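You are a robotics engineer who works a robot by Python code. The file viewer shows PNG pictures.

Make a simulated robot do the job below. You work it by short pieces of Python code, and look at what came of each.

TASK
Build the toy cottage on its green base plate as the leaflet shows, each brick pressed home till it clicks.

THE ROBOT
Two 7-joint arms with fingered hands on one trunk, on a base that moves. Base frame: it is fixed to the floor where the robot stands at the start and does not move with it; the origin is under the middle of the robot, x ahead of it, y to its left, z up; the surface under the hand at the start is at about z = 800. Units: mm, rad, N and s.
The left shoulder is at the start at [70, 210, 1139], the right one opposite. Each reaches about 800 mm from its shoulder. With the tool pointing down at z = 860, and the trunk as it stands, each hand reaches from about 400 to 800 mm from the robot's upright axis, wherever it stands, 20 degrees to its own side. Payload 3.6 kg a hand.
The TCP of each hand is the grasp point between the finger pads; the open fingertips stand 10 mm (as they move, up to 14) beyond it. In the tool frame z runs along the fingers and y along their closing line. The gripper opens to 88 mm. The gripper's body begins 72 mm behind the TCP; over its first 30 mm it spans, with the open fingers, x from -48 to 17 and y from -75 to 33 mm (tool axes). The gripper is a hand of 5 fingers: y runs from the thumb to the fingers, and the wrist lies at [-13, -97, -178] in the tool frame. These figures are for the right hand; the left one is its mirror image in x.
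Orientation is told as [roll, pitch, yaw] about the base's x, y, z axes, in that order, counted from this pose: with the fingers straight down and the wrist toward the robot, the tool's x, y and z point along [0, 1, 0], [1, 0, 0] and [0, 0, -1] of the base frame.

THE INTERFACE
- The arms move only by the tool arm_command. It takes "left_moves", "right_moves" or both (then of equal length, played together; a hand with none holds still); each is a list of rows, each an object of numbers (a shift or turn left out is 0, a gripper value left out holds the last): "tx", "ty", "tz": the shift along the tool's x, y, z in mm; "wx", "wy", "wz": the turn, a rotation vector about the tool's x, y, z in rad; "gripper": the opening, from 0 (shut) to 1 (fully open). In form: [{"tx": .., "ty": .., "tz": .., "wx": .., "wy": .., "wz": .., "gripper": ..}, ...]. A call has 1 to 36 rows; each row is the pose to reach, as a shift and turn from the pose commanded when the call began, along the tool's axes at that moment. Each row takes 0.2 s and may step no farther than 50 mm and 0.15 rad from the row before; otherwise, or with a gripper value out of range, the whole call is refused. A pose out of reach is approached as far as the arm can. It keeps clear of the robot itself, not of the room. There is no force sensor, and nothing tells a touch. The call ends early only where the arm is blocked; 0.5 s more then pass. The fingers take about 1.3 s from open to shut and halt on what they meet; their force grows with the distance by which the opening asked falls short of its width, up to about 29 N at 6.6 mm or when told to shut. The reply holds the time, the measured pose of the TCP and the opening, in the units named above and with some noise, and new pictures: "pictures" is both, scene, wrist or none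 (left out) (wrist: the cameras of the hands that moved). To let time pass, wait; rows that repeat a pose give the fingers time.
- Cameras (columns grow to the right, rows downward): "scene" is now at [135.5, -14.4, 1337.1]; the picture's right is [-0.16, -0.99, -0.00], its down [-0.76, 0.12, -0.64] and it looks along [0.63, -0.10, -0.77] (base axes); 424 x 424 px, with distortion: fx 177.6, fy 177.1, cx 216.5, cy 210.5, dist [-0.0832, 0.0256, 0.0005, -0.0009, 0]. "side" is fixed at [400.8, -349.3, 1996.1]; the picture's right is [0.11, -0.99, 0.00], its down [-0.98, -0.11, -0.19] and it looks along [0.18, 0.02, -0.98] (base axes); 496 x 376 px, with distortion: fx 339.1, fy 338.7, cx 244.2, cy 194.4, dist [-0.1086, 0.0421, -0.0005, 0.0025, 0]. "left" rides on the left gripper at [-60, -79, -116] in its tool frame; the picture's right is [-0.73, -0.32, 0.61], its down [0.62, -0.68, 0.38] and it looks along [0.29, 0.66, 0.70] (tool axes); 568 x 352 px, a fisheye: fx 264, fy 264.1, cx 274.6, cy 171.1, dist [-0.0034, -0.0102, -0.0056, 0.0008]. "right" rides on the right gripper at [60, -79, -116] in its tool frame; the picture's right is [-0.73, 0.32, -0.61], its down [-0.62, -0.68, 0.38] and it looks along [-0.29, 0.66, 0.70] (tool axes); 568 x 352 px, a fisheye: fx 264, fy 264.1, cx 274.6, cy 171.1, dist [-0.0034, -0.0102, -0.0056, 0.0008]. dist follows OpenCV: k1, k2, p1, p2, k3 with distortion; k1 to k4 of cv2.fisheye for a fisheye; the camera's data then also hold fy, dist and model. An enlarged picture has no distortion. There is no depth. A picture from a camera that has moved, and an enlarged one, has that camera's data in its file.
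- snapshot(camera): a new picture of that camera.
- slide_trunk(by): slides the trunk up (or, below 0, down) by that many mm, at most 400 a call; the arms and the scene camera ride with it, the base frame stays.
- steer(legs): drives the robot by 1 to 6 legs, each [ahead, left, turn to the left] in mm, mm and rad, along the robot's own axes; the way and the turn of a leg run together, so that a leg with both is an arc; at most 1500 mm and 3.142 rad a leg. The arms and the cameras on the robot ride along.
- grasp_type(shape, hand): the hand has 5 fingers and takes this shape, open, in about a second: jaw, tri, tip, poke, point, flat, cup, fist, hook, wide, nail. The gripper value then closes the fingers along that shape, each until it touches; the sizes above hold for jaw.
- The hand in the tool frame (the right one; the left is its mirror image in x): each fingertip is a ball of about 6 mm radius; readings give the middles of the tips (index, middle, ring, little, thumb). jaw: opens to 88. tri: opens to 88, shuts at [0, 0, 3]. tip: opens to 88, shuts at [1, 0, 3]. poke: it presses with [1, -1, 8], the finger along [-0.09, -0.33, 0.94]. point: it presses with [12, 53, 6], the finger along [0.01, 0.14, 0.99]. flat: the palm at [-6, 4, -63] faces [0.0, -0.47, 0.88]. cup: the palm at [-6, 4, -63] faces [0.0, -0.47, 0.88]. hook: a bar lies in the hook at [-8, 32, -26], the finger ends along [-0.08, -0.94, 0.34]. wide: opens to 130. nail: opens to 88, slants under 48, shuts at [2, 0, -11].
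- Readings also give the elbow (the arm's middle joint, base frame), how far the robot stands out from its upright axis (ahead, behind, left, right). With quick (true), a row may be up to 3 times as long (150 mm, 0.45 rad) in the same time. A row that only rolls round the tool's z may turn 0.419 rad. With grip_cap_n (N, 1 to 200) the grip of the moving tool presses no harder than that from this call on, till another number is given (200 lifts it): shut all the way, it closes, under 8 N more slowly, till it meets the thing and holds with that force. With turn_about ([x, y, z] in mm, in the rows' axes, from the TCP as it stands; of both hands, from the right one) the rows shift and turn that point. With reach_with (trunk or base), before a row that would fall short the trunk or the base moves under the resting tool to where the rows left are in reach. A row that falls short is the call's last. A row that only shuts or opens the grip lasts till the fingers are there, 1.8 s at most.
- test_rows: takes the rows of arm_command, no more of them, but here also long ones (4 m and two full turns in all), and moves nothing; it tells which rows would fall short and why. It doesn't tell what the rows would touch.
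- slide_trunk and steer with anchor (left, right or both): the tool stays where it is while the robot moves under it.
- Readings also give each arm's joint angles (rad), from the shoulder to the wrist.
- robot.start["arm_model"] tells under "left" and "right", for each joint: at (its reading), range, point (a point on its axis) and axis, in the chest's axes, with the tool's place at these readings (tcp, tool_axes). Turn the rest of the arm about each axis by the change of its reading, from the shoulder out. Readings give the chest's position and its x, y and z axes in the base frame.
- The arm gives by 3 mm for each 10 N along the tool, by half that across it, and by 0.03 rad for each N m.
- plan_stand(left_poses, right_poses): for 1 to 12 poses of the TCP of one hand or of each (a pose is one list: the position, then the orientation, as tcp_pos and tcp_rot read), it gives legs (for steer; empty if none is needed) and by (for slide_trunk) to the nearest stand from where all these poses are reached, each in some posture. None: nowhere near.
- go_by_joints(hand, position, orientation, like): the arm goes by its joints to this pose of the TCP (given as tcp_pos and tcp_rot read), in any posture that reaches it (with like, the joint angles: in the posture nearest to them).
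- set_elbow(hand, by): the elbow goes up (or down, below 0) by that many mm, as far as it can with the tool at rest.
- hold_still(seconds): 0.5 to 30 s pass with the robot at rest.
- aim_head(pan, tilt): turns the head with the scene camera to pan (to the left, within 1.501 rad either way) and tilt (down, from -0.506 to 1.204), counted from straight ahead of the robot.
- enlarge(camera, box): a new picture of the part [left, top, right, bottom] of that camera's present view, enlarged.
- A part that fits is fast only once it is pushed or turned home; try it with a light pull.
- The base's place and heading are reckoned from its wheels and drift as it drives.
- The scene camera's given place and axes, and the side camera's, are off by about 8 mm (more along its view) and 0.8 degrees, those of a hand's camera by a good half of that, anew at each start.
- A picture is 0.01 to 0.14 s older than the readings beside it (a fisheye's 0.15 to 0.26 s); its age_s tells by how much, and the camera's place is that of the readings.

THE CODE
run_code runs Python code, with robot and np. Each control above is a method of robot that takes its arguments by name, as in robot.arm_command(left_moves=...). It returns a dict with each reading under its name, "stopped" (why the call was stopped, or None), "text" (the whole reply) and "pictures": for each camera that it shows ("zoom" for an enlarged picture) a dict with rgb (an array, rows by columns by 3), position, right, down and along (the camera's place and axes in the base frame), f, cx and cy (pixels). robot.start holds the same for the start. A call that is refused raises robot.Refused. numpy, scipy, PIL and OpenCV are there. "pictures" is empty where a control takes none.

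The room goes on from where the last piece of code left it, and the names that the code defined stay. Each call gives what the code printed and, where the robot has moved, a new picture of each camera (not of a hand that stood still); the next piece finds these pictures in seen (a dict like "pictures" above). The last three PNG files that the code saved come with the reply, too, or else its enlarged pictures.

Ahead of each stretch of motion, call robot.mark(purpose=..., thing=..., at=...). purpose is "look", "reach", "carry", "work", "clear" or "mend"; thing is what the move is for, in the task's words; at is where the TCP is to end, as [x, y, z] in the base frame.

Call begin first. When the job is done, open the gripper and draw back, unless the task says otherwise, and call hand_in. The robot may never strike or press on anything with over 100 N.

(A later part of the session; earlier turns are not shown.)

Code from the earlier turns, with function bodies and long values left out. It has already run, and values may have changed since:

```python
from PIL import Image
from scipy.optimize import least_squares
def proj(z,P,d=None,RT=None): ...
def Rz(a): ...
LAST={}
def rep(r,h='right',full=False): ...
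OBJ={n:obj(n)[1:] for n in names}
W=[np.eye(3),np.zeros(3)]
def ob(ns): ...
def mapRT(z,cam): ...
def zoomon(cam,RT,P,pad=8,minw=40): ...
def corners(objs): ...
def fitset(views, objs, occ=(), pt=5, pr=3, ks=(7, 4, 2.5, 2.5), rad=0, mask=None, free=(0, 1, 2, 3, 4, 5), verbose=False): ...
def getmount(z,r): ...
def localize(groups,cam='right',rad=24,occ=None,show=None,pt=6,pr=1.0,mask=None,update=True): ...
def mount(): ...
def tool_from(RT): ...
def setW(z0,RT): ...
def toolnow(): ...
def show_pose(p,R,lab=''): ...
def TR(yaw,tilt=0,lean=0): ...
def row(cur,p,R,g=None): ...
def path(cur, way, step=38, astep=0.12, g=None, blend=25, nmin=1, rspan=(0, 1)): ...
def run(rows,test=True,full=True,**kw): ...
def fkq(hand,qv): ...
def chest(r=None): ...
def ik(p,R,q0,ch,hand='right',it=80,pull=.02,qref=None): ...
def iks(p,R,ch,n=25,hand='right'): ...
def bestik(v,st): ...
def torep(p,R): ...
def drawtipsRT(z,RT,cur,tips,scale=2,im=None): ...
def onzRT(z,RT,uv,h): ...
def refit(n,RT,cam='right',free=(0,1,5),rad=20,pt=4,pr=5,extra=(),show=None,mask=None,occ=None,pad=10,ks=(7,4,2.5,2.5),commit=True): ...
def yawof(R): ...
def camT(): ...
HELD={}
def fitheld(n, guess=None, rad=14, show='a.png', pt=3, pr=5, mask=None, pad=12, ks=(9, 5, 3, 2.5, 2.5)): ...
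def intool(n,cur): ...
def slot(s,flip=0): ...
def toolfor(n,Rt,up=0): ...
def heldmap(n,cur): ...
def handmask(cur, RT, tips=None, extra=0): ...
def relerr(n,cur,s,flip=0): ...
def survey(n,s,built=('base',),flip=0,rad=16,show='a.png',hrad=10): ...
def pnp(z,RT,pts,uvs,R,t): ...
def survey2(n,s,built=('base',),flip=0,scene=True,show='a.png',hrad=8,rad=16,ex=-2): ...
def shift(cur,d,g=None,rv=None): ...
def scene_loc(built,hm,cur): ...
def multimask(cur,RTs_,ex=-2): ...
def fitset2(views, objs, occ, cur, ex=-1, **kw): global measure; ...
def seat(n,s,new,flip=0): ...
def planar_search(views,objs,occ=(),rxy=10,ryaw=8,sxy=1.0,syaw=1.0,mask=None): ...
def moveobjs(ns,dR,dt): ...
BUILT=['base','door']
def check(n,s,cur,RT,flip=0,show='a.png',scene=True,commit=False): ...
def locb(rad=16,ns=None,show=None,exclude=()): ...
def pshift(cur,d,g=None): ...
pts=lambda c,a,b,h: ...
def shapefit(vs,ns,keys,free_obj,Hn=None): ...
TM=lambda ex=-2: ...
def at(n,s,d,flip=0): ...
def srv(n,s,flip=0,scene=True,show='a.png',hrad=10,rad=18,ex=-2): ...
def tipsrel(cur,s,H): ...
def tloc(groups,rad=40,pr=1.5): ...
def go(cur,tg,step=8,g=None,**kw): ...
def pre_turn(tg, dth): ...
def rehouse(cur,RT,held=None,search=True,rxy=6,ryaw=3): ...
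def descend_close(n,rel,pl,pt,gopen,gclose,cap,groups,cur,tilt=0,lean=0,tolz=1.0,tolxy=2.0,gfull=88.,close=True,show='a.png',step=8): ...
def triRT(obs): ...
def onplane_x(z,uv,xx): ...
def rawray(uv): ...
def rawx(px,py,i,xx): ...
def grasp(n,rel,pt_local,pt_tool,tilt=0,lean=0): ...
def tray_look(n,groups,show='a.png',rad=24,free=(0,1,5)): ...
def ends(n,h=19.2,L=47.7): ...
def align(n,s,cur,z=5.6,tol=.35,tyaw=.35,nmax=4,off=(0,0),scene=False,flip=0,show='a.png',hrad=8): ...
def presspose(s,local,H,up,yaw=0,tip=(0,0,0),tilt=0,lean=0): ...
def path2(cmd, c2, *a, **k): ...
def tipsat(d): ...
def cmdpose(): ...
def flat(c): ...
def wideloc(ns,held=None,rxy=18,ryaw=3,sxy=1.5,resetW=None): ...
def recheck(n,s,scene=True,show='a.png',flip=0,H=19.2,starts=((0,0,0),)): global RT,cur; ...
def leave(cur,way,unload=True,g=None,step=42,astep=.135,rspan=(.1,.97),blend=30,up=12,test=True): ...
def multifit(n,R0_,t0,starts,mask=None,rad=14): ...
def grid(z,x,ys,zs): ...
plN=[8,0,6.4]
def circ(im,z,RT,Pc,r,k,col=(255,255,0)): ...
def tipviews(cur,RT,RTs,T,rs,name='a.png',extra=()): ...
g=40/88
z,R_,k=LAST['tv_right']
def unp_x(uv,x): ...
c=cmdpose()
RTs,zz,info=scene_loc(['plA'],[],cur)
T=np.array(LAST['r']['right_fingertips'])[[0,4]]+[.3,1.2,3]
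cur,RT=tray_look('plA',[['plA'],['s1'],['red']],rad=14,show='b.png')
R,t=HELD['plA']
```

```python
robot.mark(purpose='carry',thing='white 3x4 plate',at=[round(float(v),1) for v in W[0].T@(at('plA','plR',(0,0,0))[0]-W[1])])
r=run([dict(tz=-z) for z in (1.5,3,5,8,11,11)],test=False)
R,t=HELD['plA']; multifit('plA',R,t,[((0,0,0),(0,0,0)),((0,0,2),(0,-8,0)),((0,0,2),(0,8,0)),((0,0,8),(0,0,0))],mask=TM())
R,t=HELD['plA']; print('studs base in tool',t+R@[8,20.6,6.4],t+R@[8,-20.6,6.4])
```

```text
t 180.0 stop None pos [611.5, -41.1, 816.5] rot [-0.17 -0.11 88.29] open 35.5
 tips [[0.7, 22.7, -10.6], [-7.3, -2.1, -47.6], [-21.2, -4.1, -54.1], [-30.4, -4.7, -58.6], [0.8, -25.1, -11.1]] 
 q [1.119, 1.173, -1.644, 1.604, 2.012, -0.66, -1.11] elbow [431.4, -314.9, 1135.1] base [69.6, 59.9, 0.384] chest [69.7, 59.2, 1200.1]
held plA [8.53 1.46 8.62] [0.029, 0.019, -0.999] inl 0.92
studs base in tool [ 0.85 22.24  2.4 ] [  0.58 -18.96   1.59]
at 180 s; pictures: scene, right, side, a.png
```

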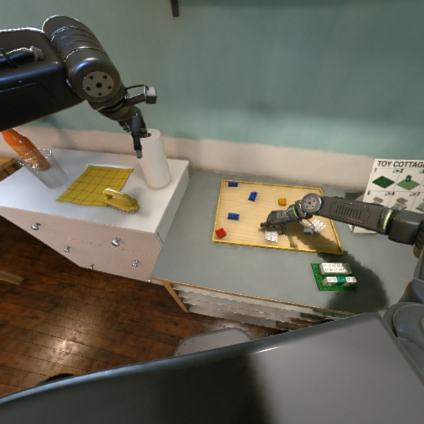

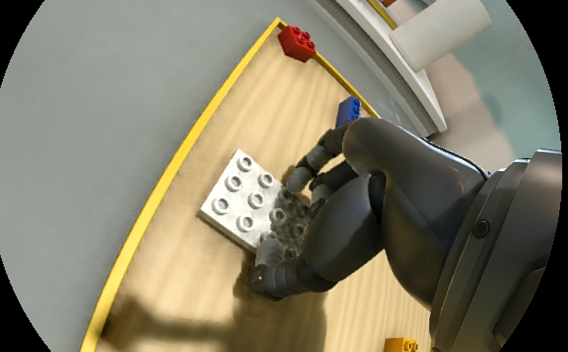

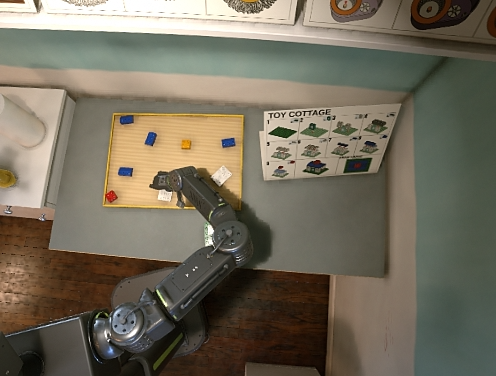

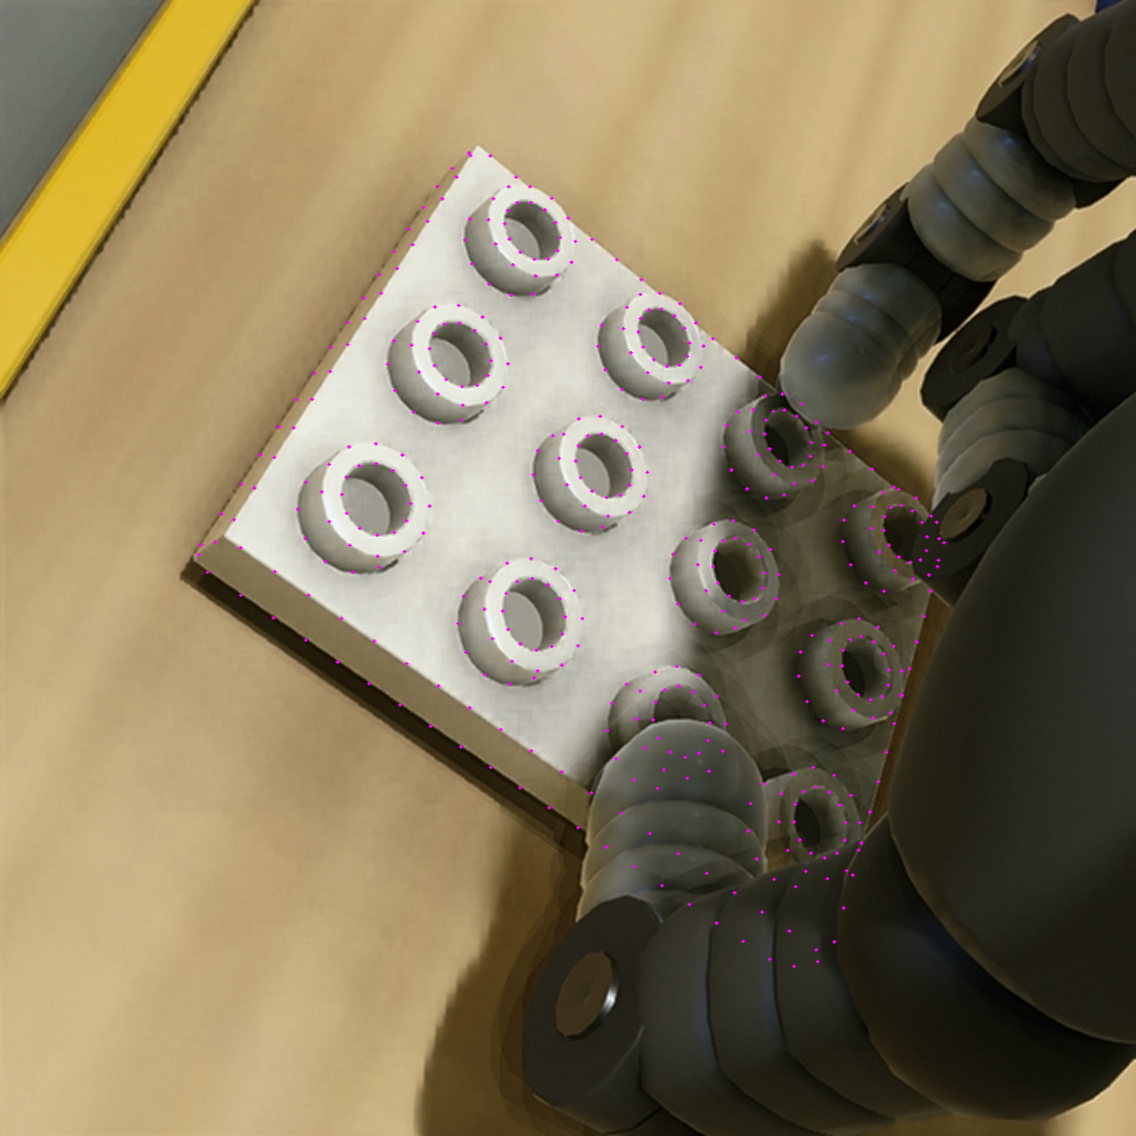

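```python
r=rep(robot.hold_still(seconds=1.5),full=True)
R,t=HELD['plA']; multifit('plA',R,t,[((0,0,0),(0,0,0)),((0,0,2),(0,-8,0)),((0,0,7),(0,0,0))],mask=TM())
R,t=HELD['plA']; print('studs base in tool',t+R@[8,20.6,6.4],t+R@[8,-20.6,6.4])
z0=robot.snapshot(camera='scene')['pictures']['scene']; RTs=mapRT(z0,'scene')
zs=zoomon('scene',RTs,corners(ob(['plA'])),pad=4); Image.fromarray(zs['rgb']).resize((900,900),Image.LANCZOS).save('b.png')
```

```text
t 181.5 stop None pos [611.5, -40.9, 816.6] rot [-0.23 -0.11 88.24] open 35.5
 tips [[0.7, 22.7, -10.6], [-7.3, -2.1, -47.6], [-21.2, -4.1, -54.1], [-30.4, -4.7, -58.6], [0.8, -25.1, -11.1]] 
 q [1.119, 1.173, -1.644, 1.604, 2.012, -0.66, -1.11] elbow [431.4, -314.9, 1135.1] base [69.6, 59.9, 0.384] chest [69.7, 59.2, 1200.1]
held plA [9.11 1.05 8.33] [0.025, 0.002, -1.0] inl 0.93
studs base in tool [ 1.22 21.65  1.79] [  1.32 -19.55   1.69]
at 181 s; pictures: scene, side, a.png, b.png
```

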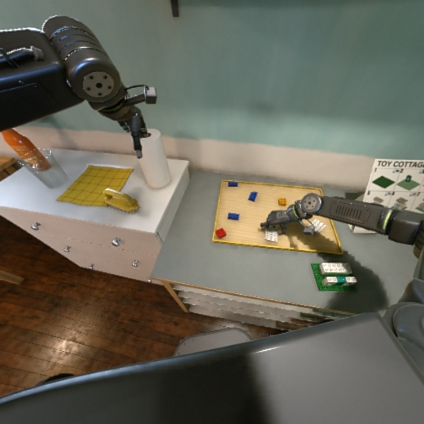

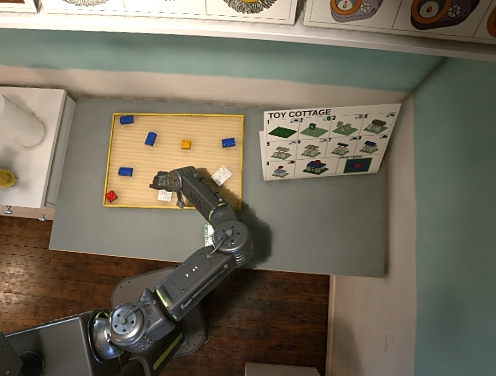

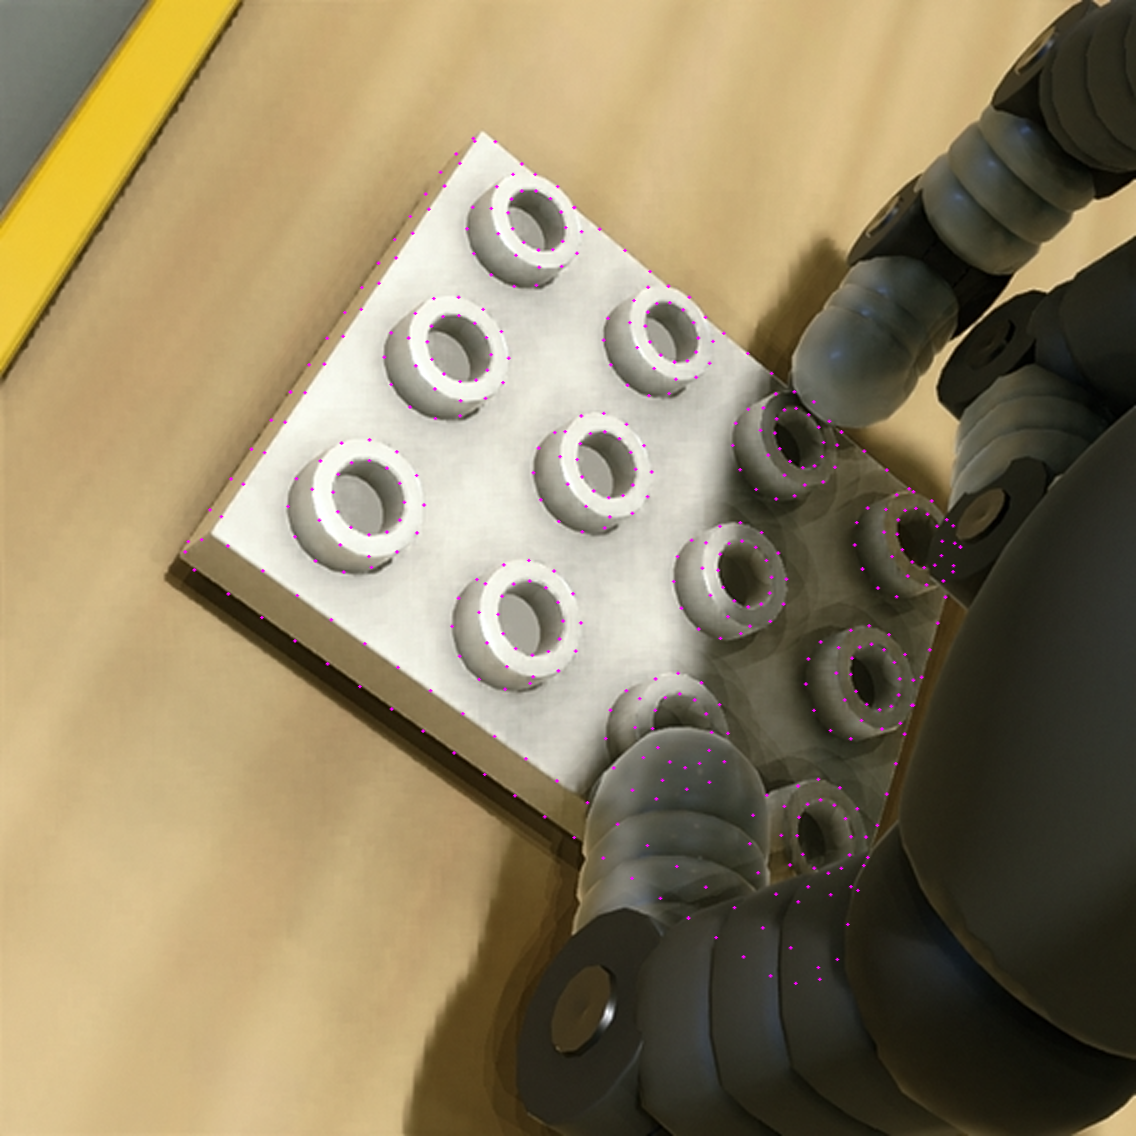

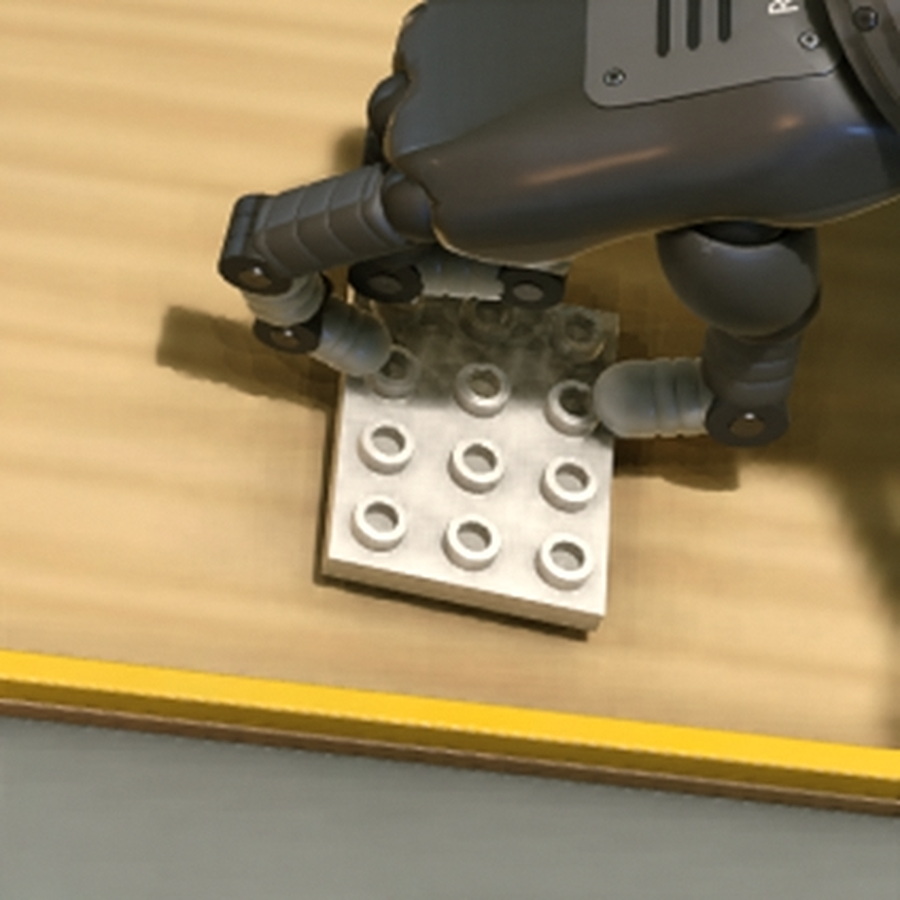

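```python
del OBJ['plA']
cur=toolnow(); tg=at('plA','plL',(0,0,20))
robot.mark(purpose='carry',thing='white 3x4 plate',at=[round(float(v),1) for v in W[0].T@(at('plA','plL',(0,0,3.5))[0]-W[1])])
rows=path(cur,[cur[0]+[-6,-10,30],(cur[0]+tg[0])/2*[1,1,0]+[0,0,tg[0][2]+2],tg],step=20,astep=.05,blend=30); rows+=rows[-1:]*2
r=run(rows)
R,t=HELD['plA']; multifit('plA',R,t,[((0,0,0),(0,0,0)),((0,0,2),(0,-8,0))],mask=TM())
R,t=HELD['plA']; print('studs base in tool',t+R@[8,20.6,6.4],t+R@[8,-20.6,6.4])
zz,RT=wideloc(BUILT,'plA',rxy=8,ryaw=3,sxy=1)
cur,RT=srv('plA','plL',scene=False,show='b.png')
```

```text
test: every row is in reach
right fingertips at the last pose, as now bent (base frame): [[469.0, -213.0, 881.0], [482.0, -236.0, 918.0], [496.0, -235.0, 923.0], [506.0, -234.0, 927.0], [478.0, -260.0, 881.0]]
t 185.6 stop None pos [472.6, -236.7, 870.0] rot [  1.55   0.23 100.61] open 34.1
 tips [[1.4, 23.6, -9.9], [-7.3, -2.1, -47.6], [-21.2, -4.1, -54.1], [-30.4, -4.7, -58.6], [2.2, -24.3, -10.3]] 
 q [1.019, 1.817, -1.658, 1.897, 2.293, -0.929, -1.765] elbow [284.4, -407.3, 1223.5] base [69.6, 59.9, 0.384] chest [69.3, 58.0, 1200.1]
held plA [8.51 1.33 9.5 ] [0.114, 0.039, -0.993] inl 0.87
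studs base in tool [ 0.62 21.92  2.95] [  1.96 -19.23   1.5 ]
search (np.float64(5.0), np.float64(-2.0), np.float64(0.0))
tool [ 469.26 -238.49  869.55] [  1.48   0.1  100.53]
loc 1753 0.84 [ 0.15  0.11 -0.55  0.17  0.06  0.05]
tool [ 469.08 -238.45  870.03] [  1.46   0.28 100.48]
held [8.51 1.42 9.64] [0.113, 0.039, -0.993] 376 0.89 [0.03 0.1  0.13 0.14 0.13 0.07]
ERR vs slot plL xyz [-5.16  2.53 19.21] rot [-2.45 -5.08 -1.77]
at 186 s; pictures: scene, right, side, a.png, b.png
```

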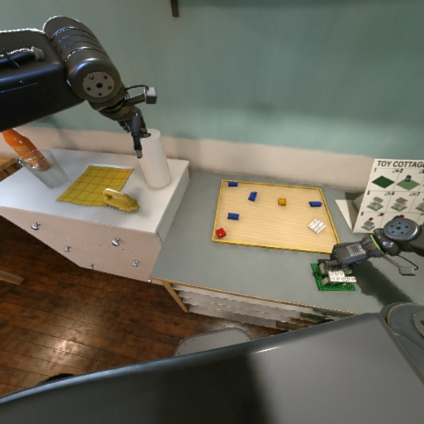

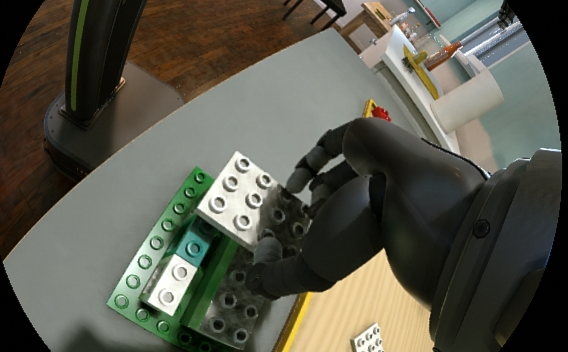

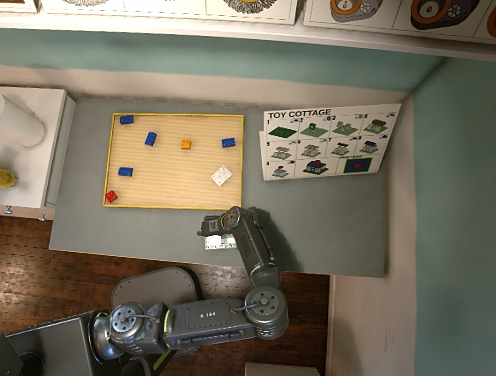

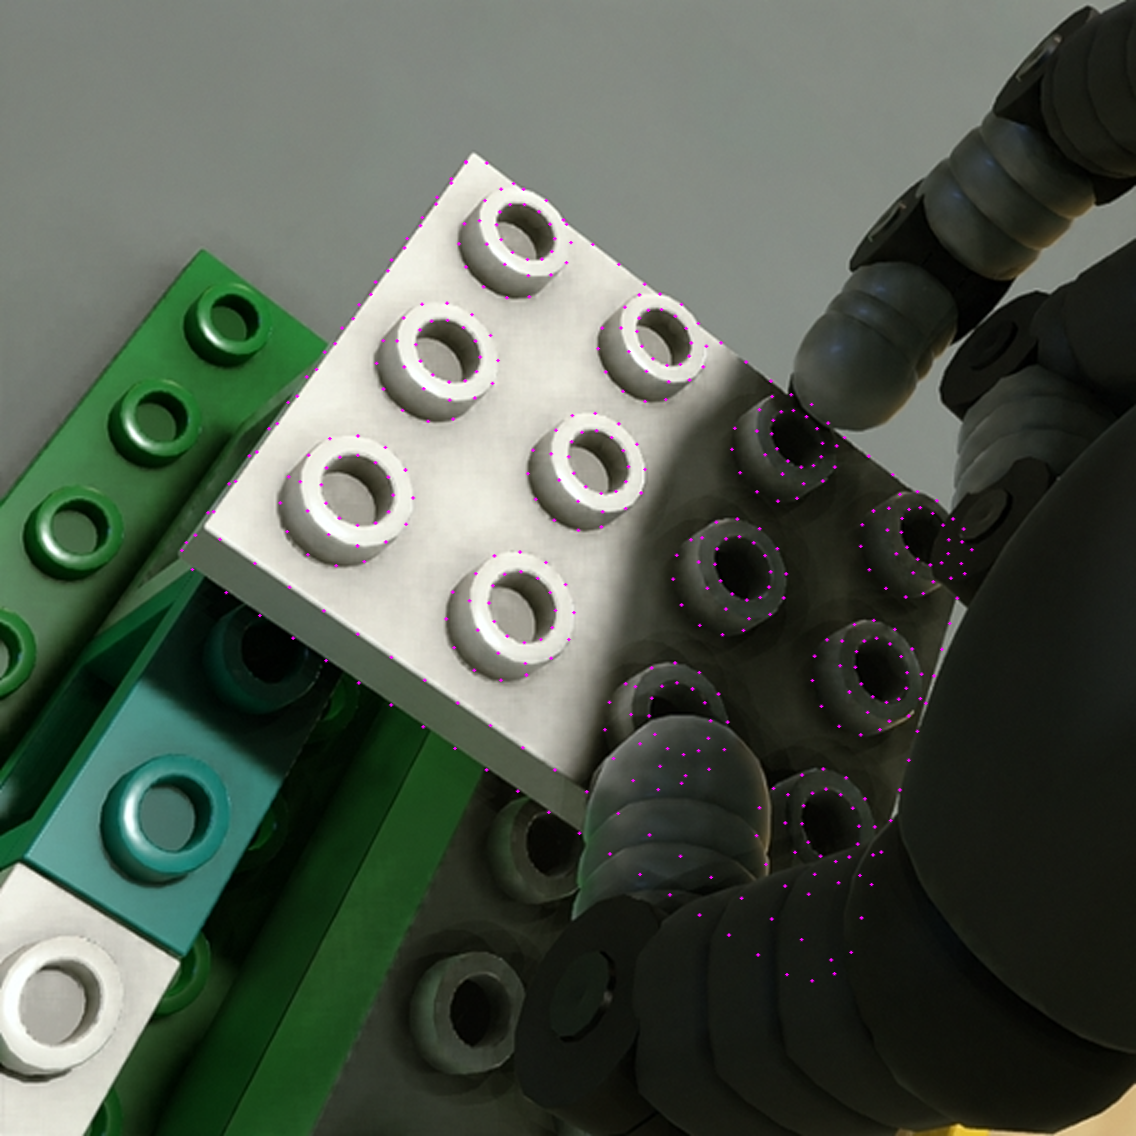

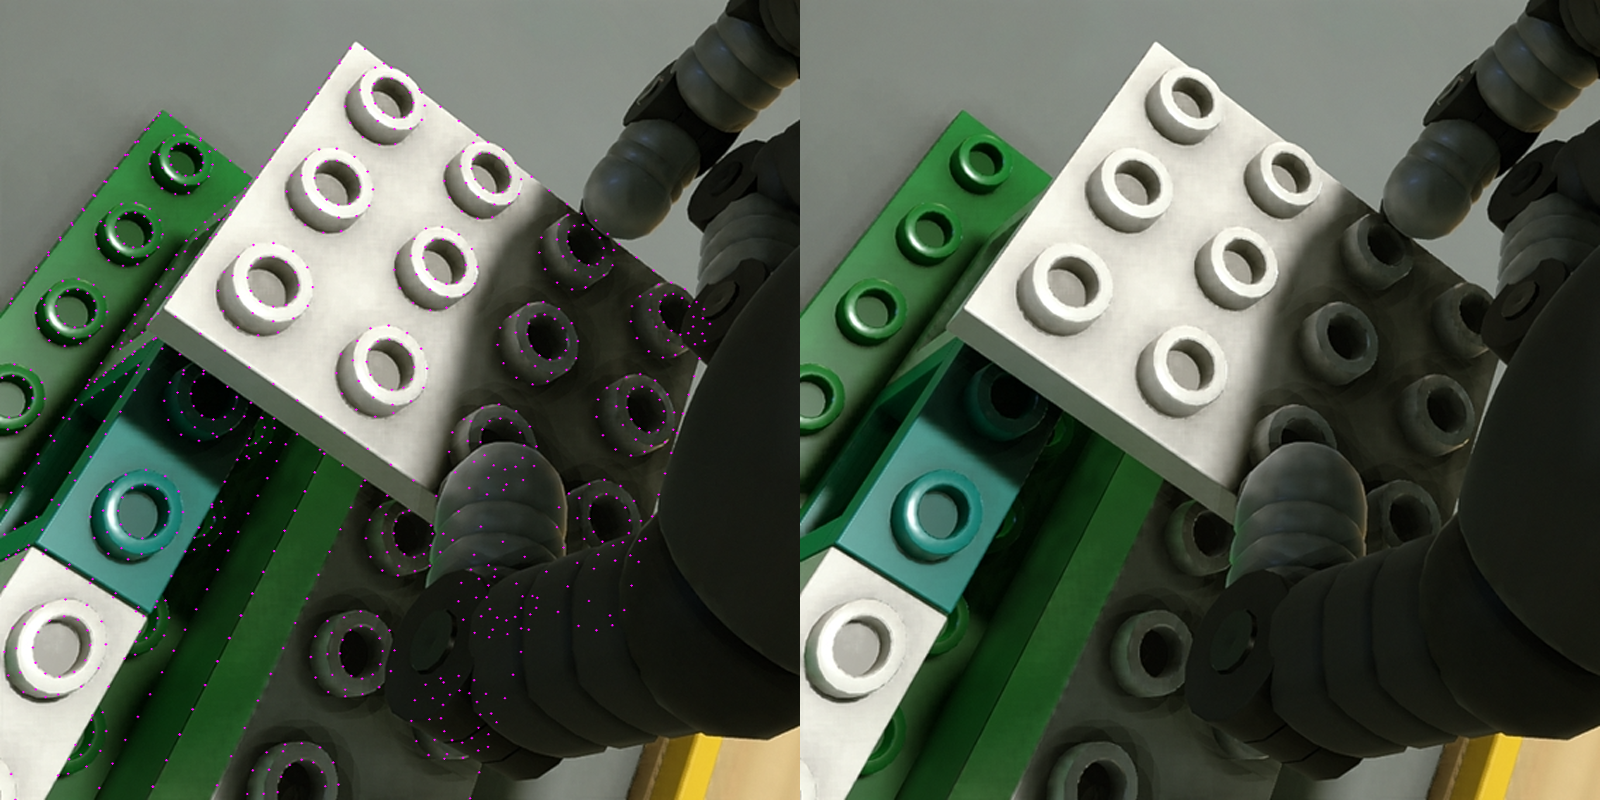

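```python
def levelheld(n,piv,cur):
    # the held pose as it will be once the brick lies level, turning about the pinch
    _,R,t=heldmap(n,cur); p=t+R@np.array(piv,float); R2=Rz(np.radians(yawof(R))); t2=p-R2@np.array(piv,float)
    return cur[1].T@R2,cur[1].T@(t2-cur[0])
keep=HELD['plA']; HELD['plA']=levelheld('plA',[8,0,10],cur)
tg=at('plA','plL',(0,0,4.0))
rows=[row(cur,cur[0]*.4+tg[0]*.6+[0,0,3]*np.ones(3)*[0,0,1],tg[1]),row(cur,tg[0]+[0,0,5],tg[1]),row(cur,tg[0]+[0,0,2],tg[1]),row(cur,*tg),row(cur,*tg),row(cur,*tg)]
r=run(rows,test=False)
R,t=HELD['plA']; multifit('plA',R,t,[((0,0,0),(0,0,0)),((0,0,-1.5),(0,0,0)),((0,0,1),(0,-4,0))],mask=TM())
cur,RT=srv('plA','plL',scene=True,show='b.png')
```

```text
t 186.8 stop None pos [477.8, -236.9, 853.8] rot [  1.26   0.11 102.33] open 34.0
 tips [[1.4, 23.6, -9.9], [-7.3, -2.1, -47.6], [-21.2, -4.1, -54.1], [-30.4, -4.7, -58.6], [2.2, -24.3, -10.3]] 
 q [1.012, 1.766, -1.681, 1.84, 2.309, -0.927, -1.822] elbow [296.9, -405.8, 1210.1] base [69.6, 59.9, 0.384] chest [69.3, 58.1, 1200.1]
held plA [9.51 1.46 8.87] [0.024, 0.037, -0.999] inl 0.88
loc 1643 0.89 [ 0.75  1.53 -0.98 -0.02 -0.02 -0.04]
tool [ 474.75 -240.13  854.83] [  1.22   0.13 102.29]
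scene 1776 0.87
held [9.54 1.47 8.9 ] [0.028, 0.04, -0.999] 750 0.85 [0.02 0.02 0.03 0.1  0.09 0.05]
ERR vs slot plL xyz [-0.91 -0.4   4.74] rot [-2.41 -0.47 -0.22]
at 187 s; pictures: scene, right, side, a.png, b.png
```

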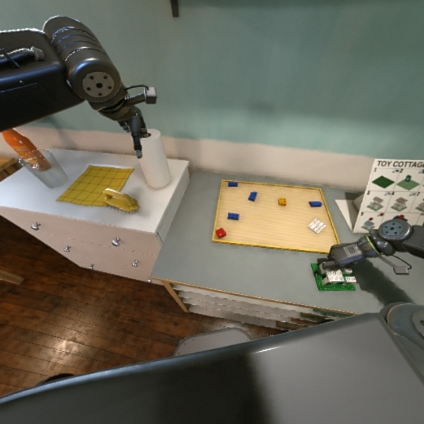

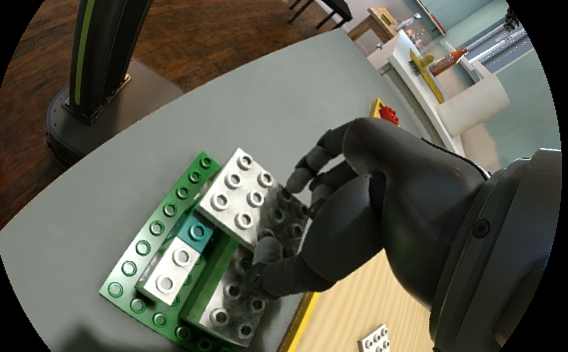

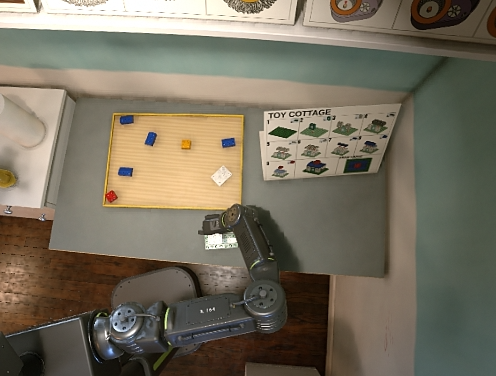

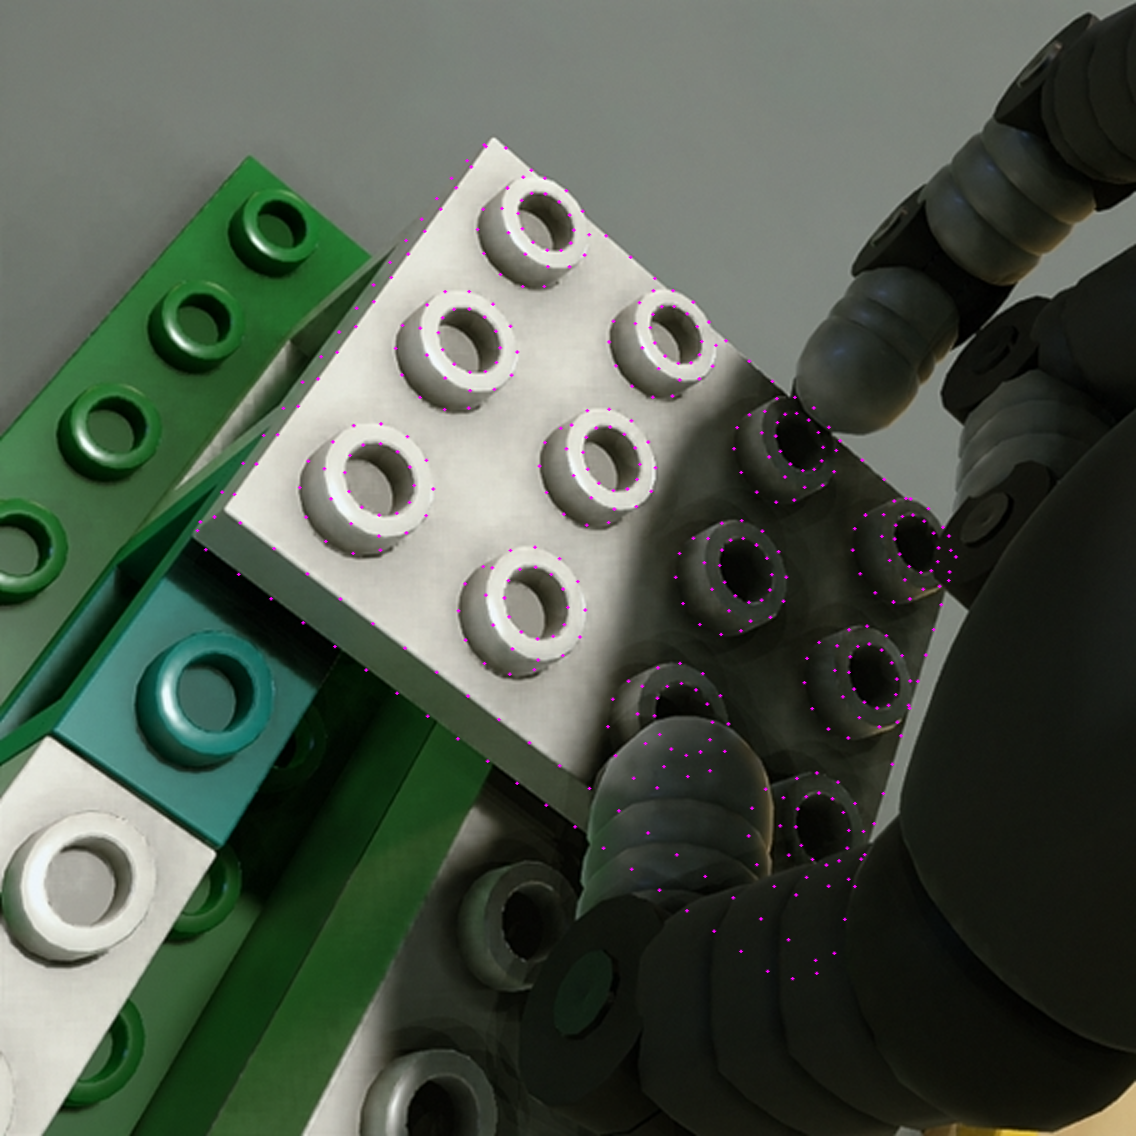

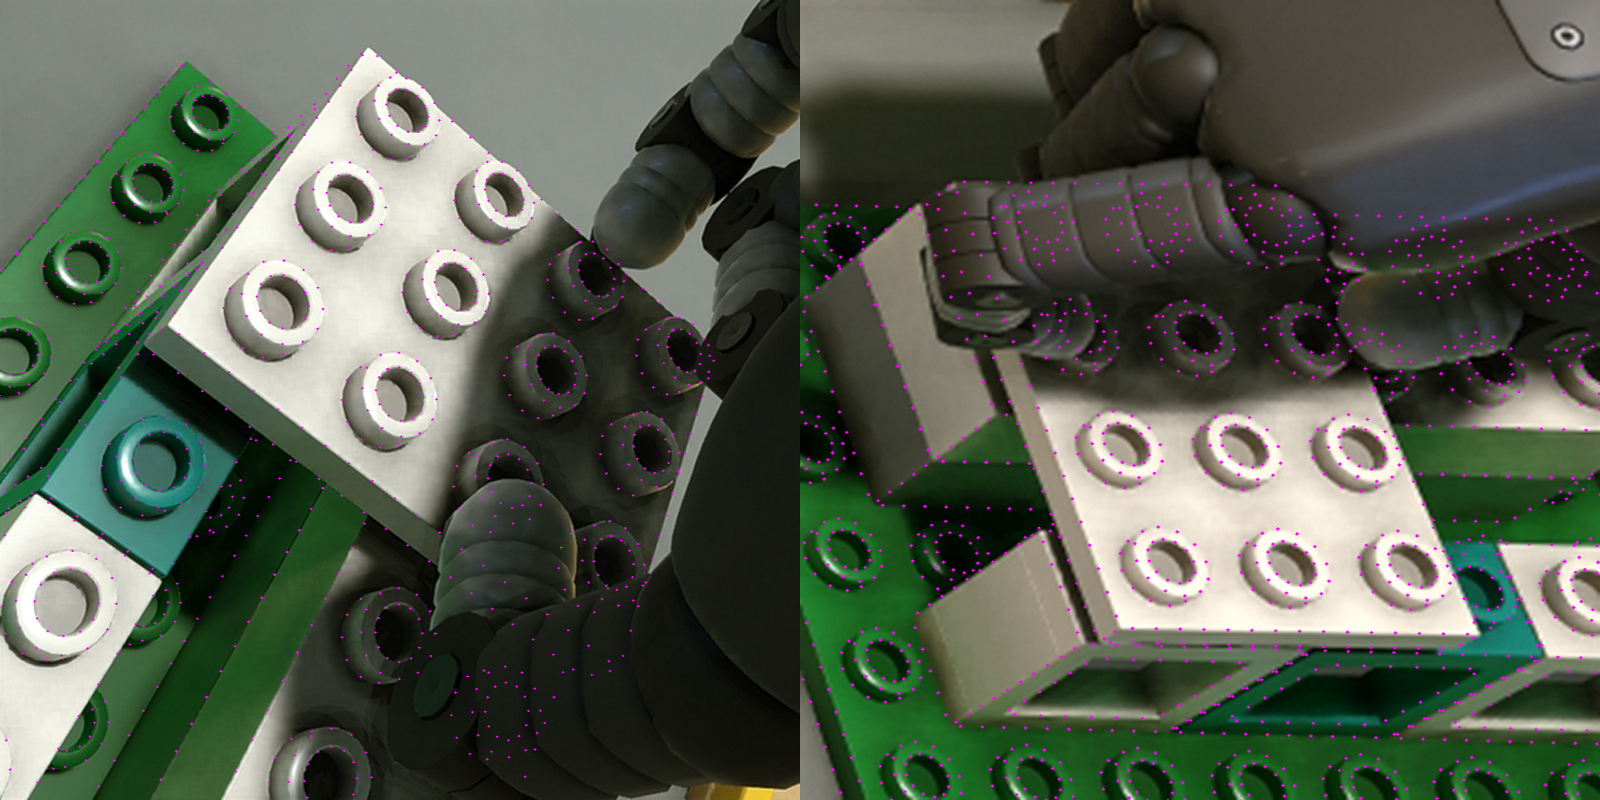

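```python
r=run([pshift(cur,[.8,.3,-.8]),pshift(cur,[1.2,.5,-2]),pshift(cur,[1.2,.5,-2.8]),pshift(cur,[1.2,.5,-2.8])],test=False)
R,t=HELD['plA']; multifit('plA',R,t,[((0,0,0),(0,0,0)),((0,0,-1.5),(-2,0,0))],mask=TM())
cur,RT=srv('plA','plL',scene=True,show='b.png')
```

```text
t 187.7 stop None pos [480.2, -237.5, 853.0] rot [  1.26   0.11 102.33] open 34.8
 tips [[1.4, 23.6, -9.9], [-7.3, -2.1, -47.6], [-21.2, -4.1, -54.1], [-30.4, -4.7, -58.6], [2.4, -24.7, -11.4]] 
 q [1.011, 1.758, -1.681, 1.831, 2.311, -0.925, -1.824] elbow [298.5, -405.6, 1212.9] base [69.5, 59.9, 0.384] chest [68.9, 58.2, 1200.1]
held plA [9.57 1.05 8.51] [0.018, 0.019, -1.0] inl 0.89
loc 1615 0.88 [ 3.   -1.67  0.69 -0.01  0.02  0.01]
tool [ 475.48 -239.09  853.39] [  1.23   0.14 102.16]
scene 1807 0.87
held [9.63 0.94 8.4 ] [0.019, 0.021, -1.0] 745 0.88 [0.02 0.02 0.03 0.09 0.09 0.05]
ERR vs slot plL xyz [-0.07 -0.01  3.81] rot [-1.36  0.08  0.01]
at 188 s; pictures: scene, side, a.png, b.png
```

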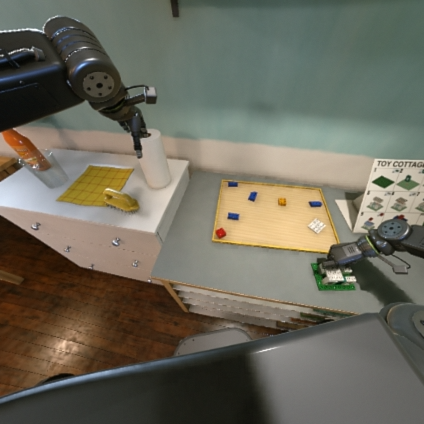

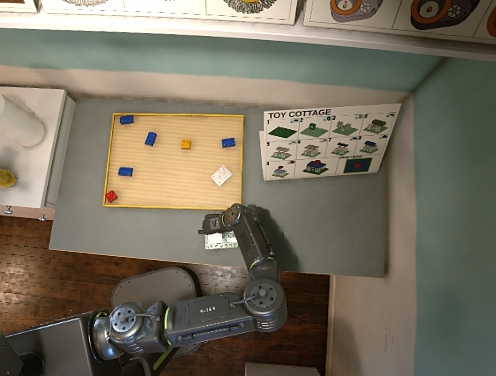

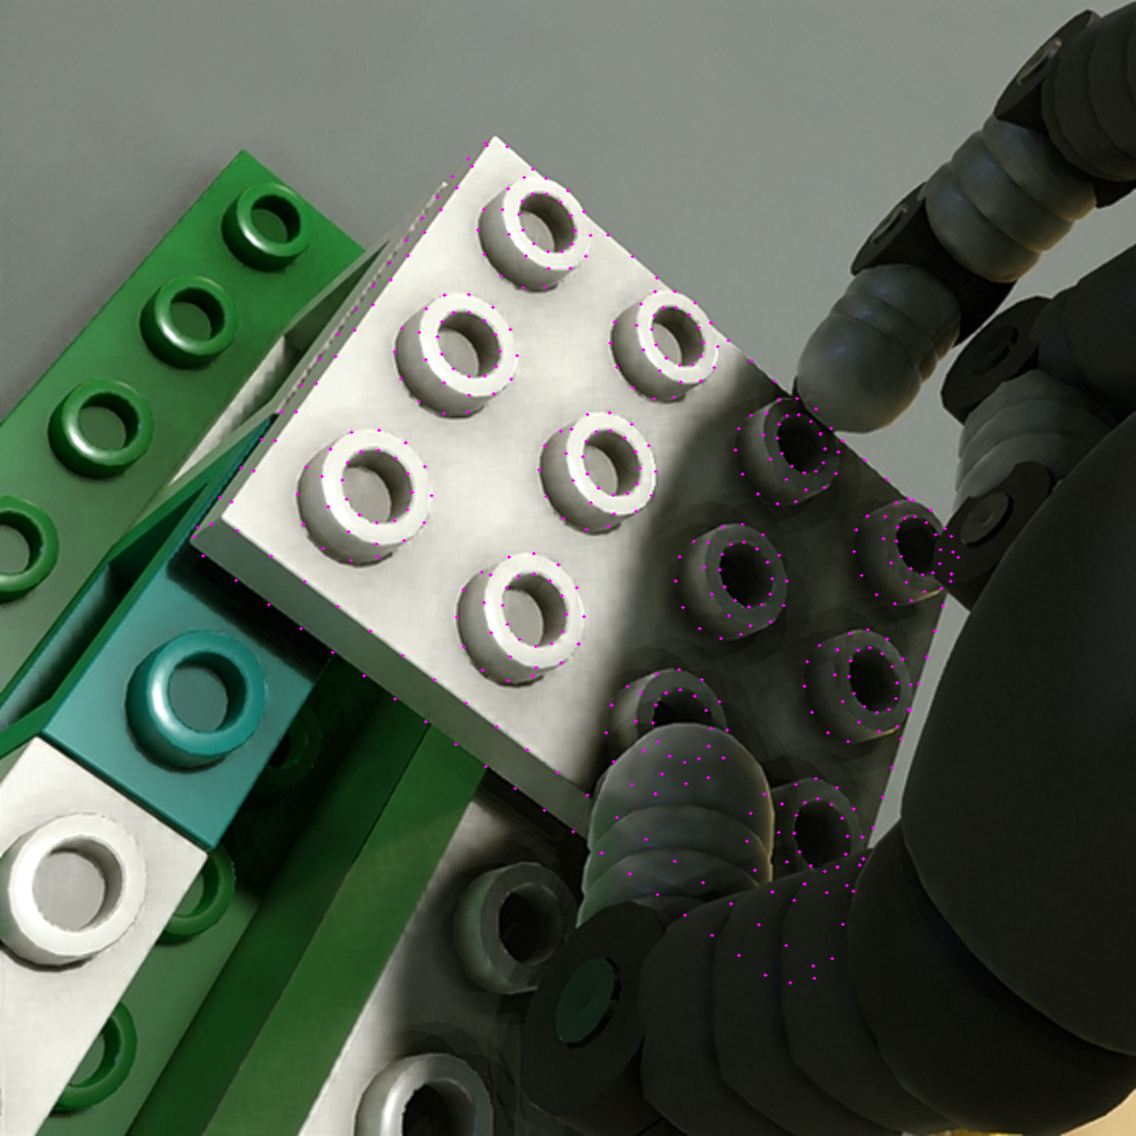

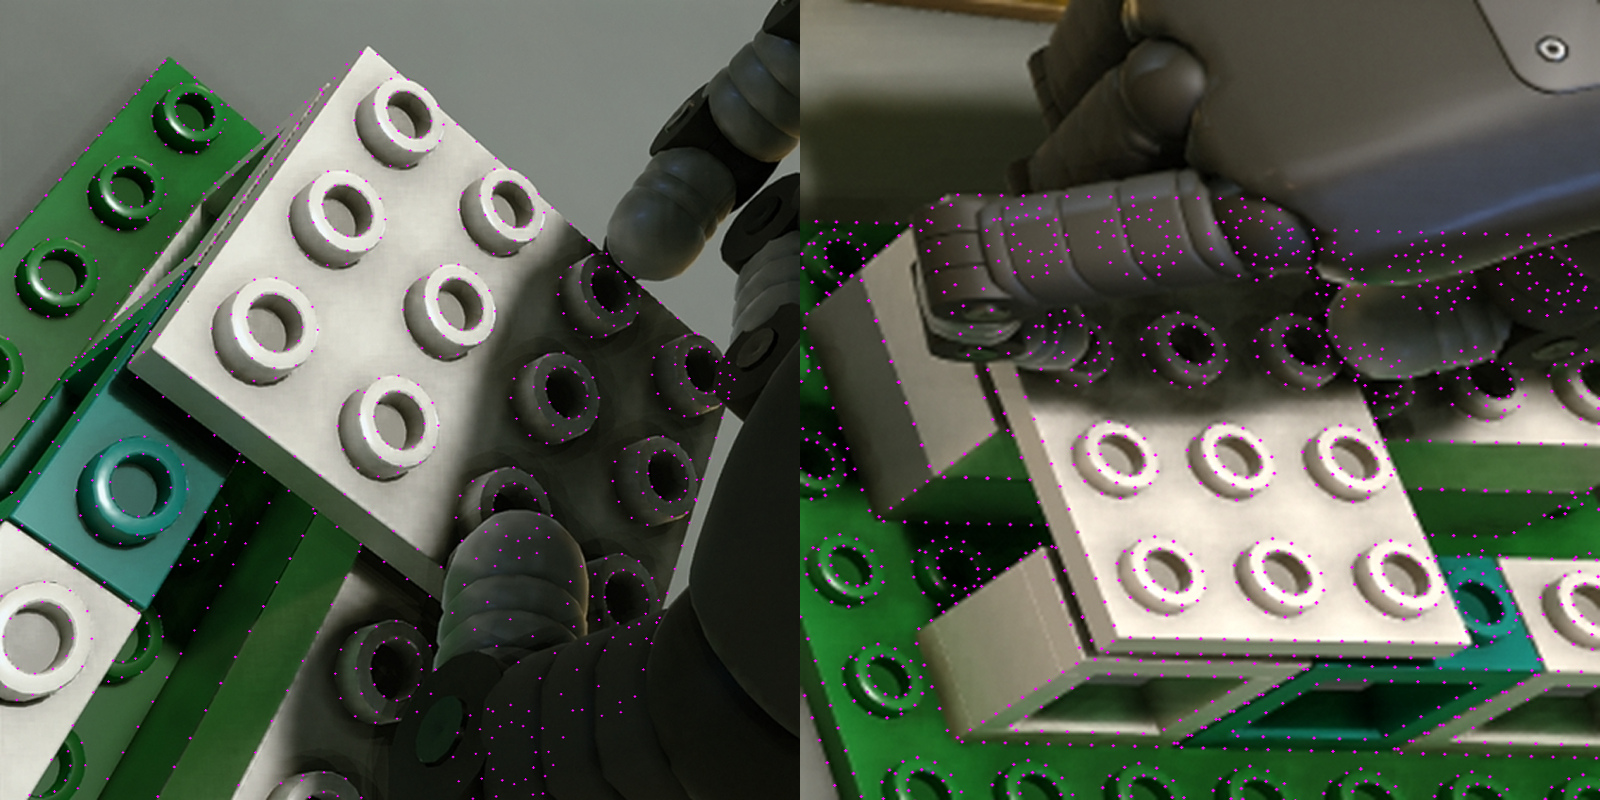

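```python
OBJ['plA']=heldmap('plA',cur)[1:]; BUILT.append('plA')
robot.mark(purpose='work',thing='white 3x4 plate',at=[480,-237.5,846.5])
r=run([pshift(cur,[0,0,-z]) for z in (2,4.5,7,9.5,12,12)],test=False)
recheck('plA','plL',starts=[(0,0,0),(1.8,0,3),(1.8,0,-3),(3.4,0,0)],H=6.4); c=cmdpose(); show_pose(*c,'cmd')
```

```text
t 189.1 stop None pos [483.4, -237.9, 848.7] rot [  1.09   0.4  102.44] open 37.6
 tips [[1.0, 24.2, -11.1], [-7.3, -2.1, -47.6], [-21.2, -4.1, -54.1], [-30.4, -4.7, -58.6], [1.9, -25.3, -12.4]] 
 q [1.005, 1.74, -1.688, 1.812, 2.316, -0.916, -1.834] elbow [304.9, -402.7, 1211.1] base [69.6, 59.8, 0.384] chest [65.4, 58.8, 1200.3]
loc {'n': 1187, 'inl': 0.89, 'v': array([-1.14, -0.85, -0.51, -0.1 , -0.06,  0.18]), 'sd': array([0.02, 0.02, 0.08, 0.05, 0.05, 0.03])}
tool [ 476.1  -239.29  848.62] [  1.14   0.21 102.14]
 start (0, 0, 0) 608 0.49 SEAT plA xyz [ 0.33 -0.35  0.54] rot [-0.12 -1.22 -0.06]
 start (1.8, 0, 3) 745 0.88 SEAT plA xyz [-0.15 -0.02  1.8 ] rot [-0.2   3.07 -0.02]
 start (1.8, 0, -3) 657 0.5 SEAT plA xyz [ 0.26 -0.02  1.59] rot [-0.07 -1.45  0.08]
 start (3.4, 0, 0) 744 0.88 SEAT plA xyz [-0.15 -0.02  1.8 ] rot [-0.2   3.06 -0.02]
tips rel. top [[8.9, 23.2, 11.9], [18.6, -2.7, 48.3], [9.4, -26.3, 13.3]]
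cmd [ 475.35 -236.81  838.59] [  1.2   -0.26 102.33]
at 189 s; pictures: scene, right, side, a.png
```

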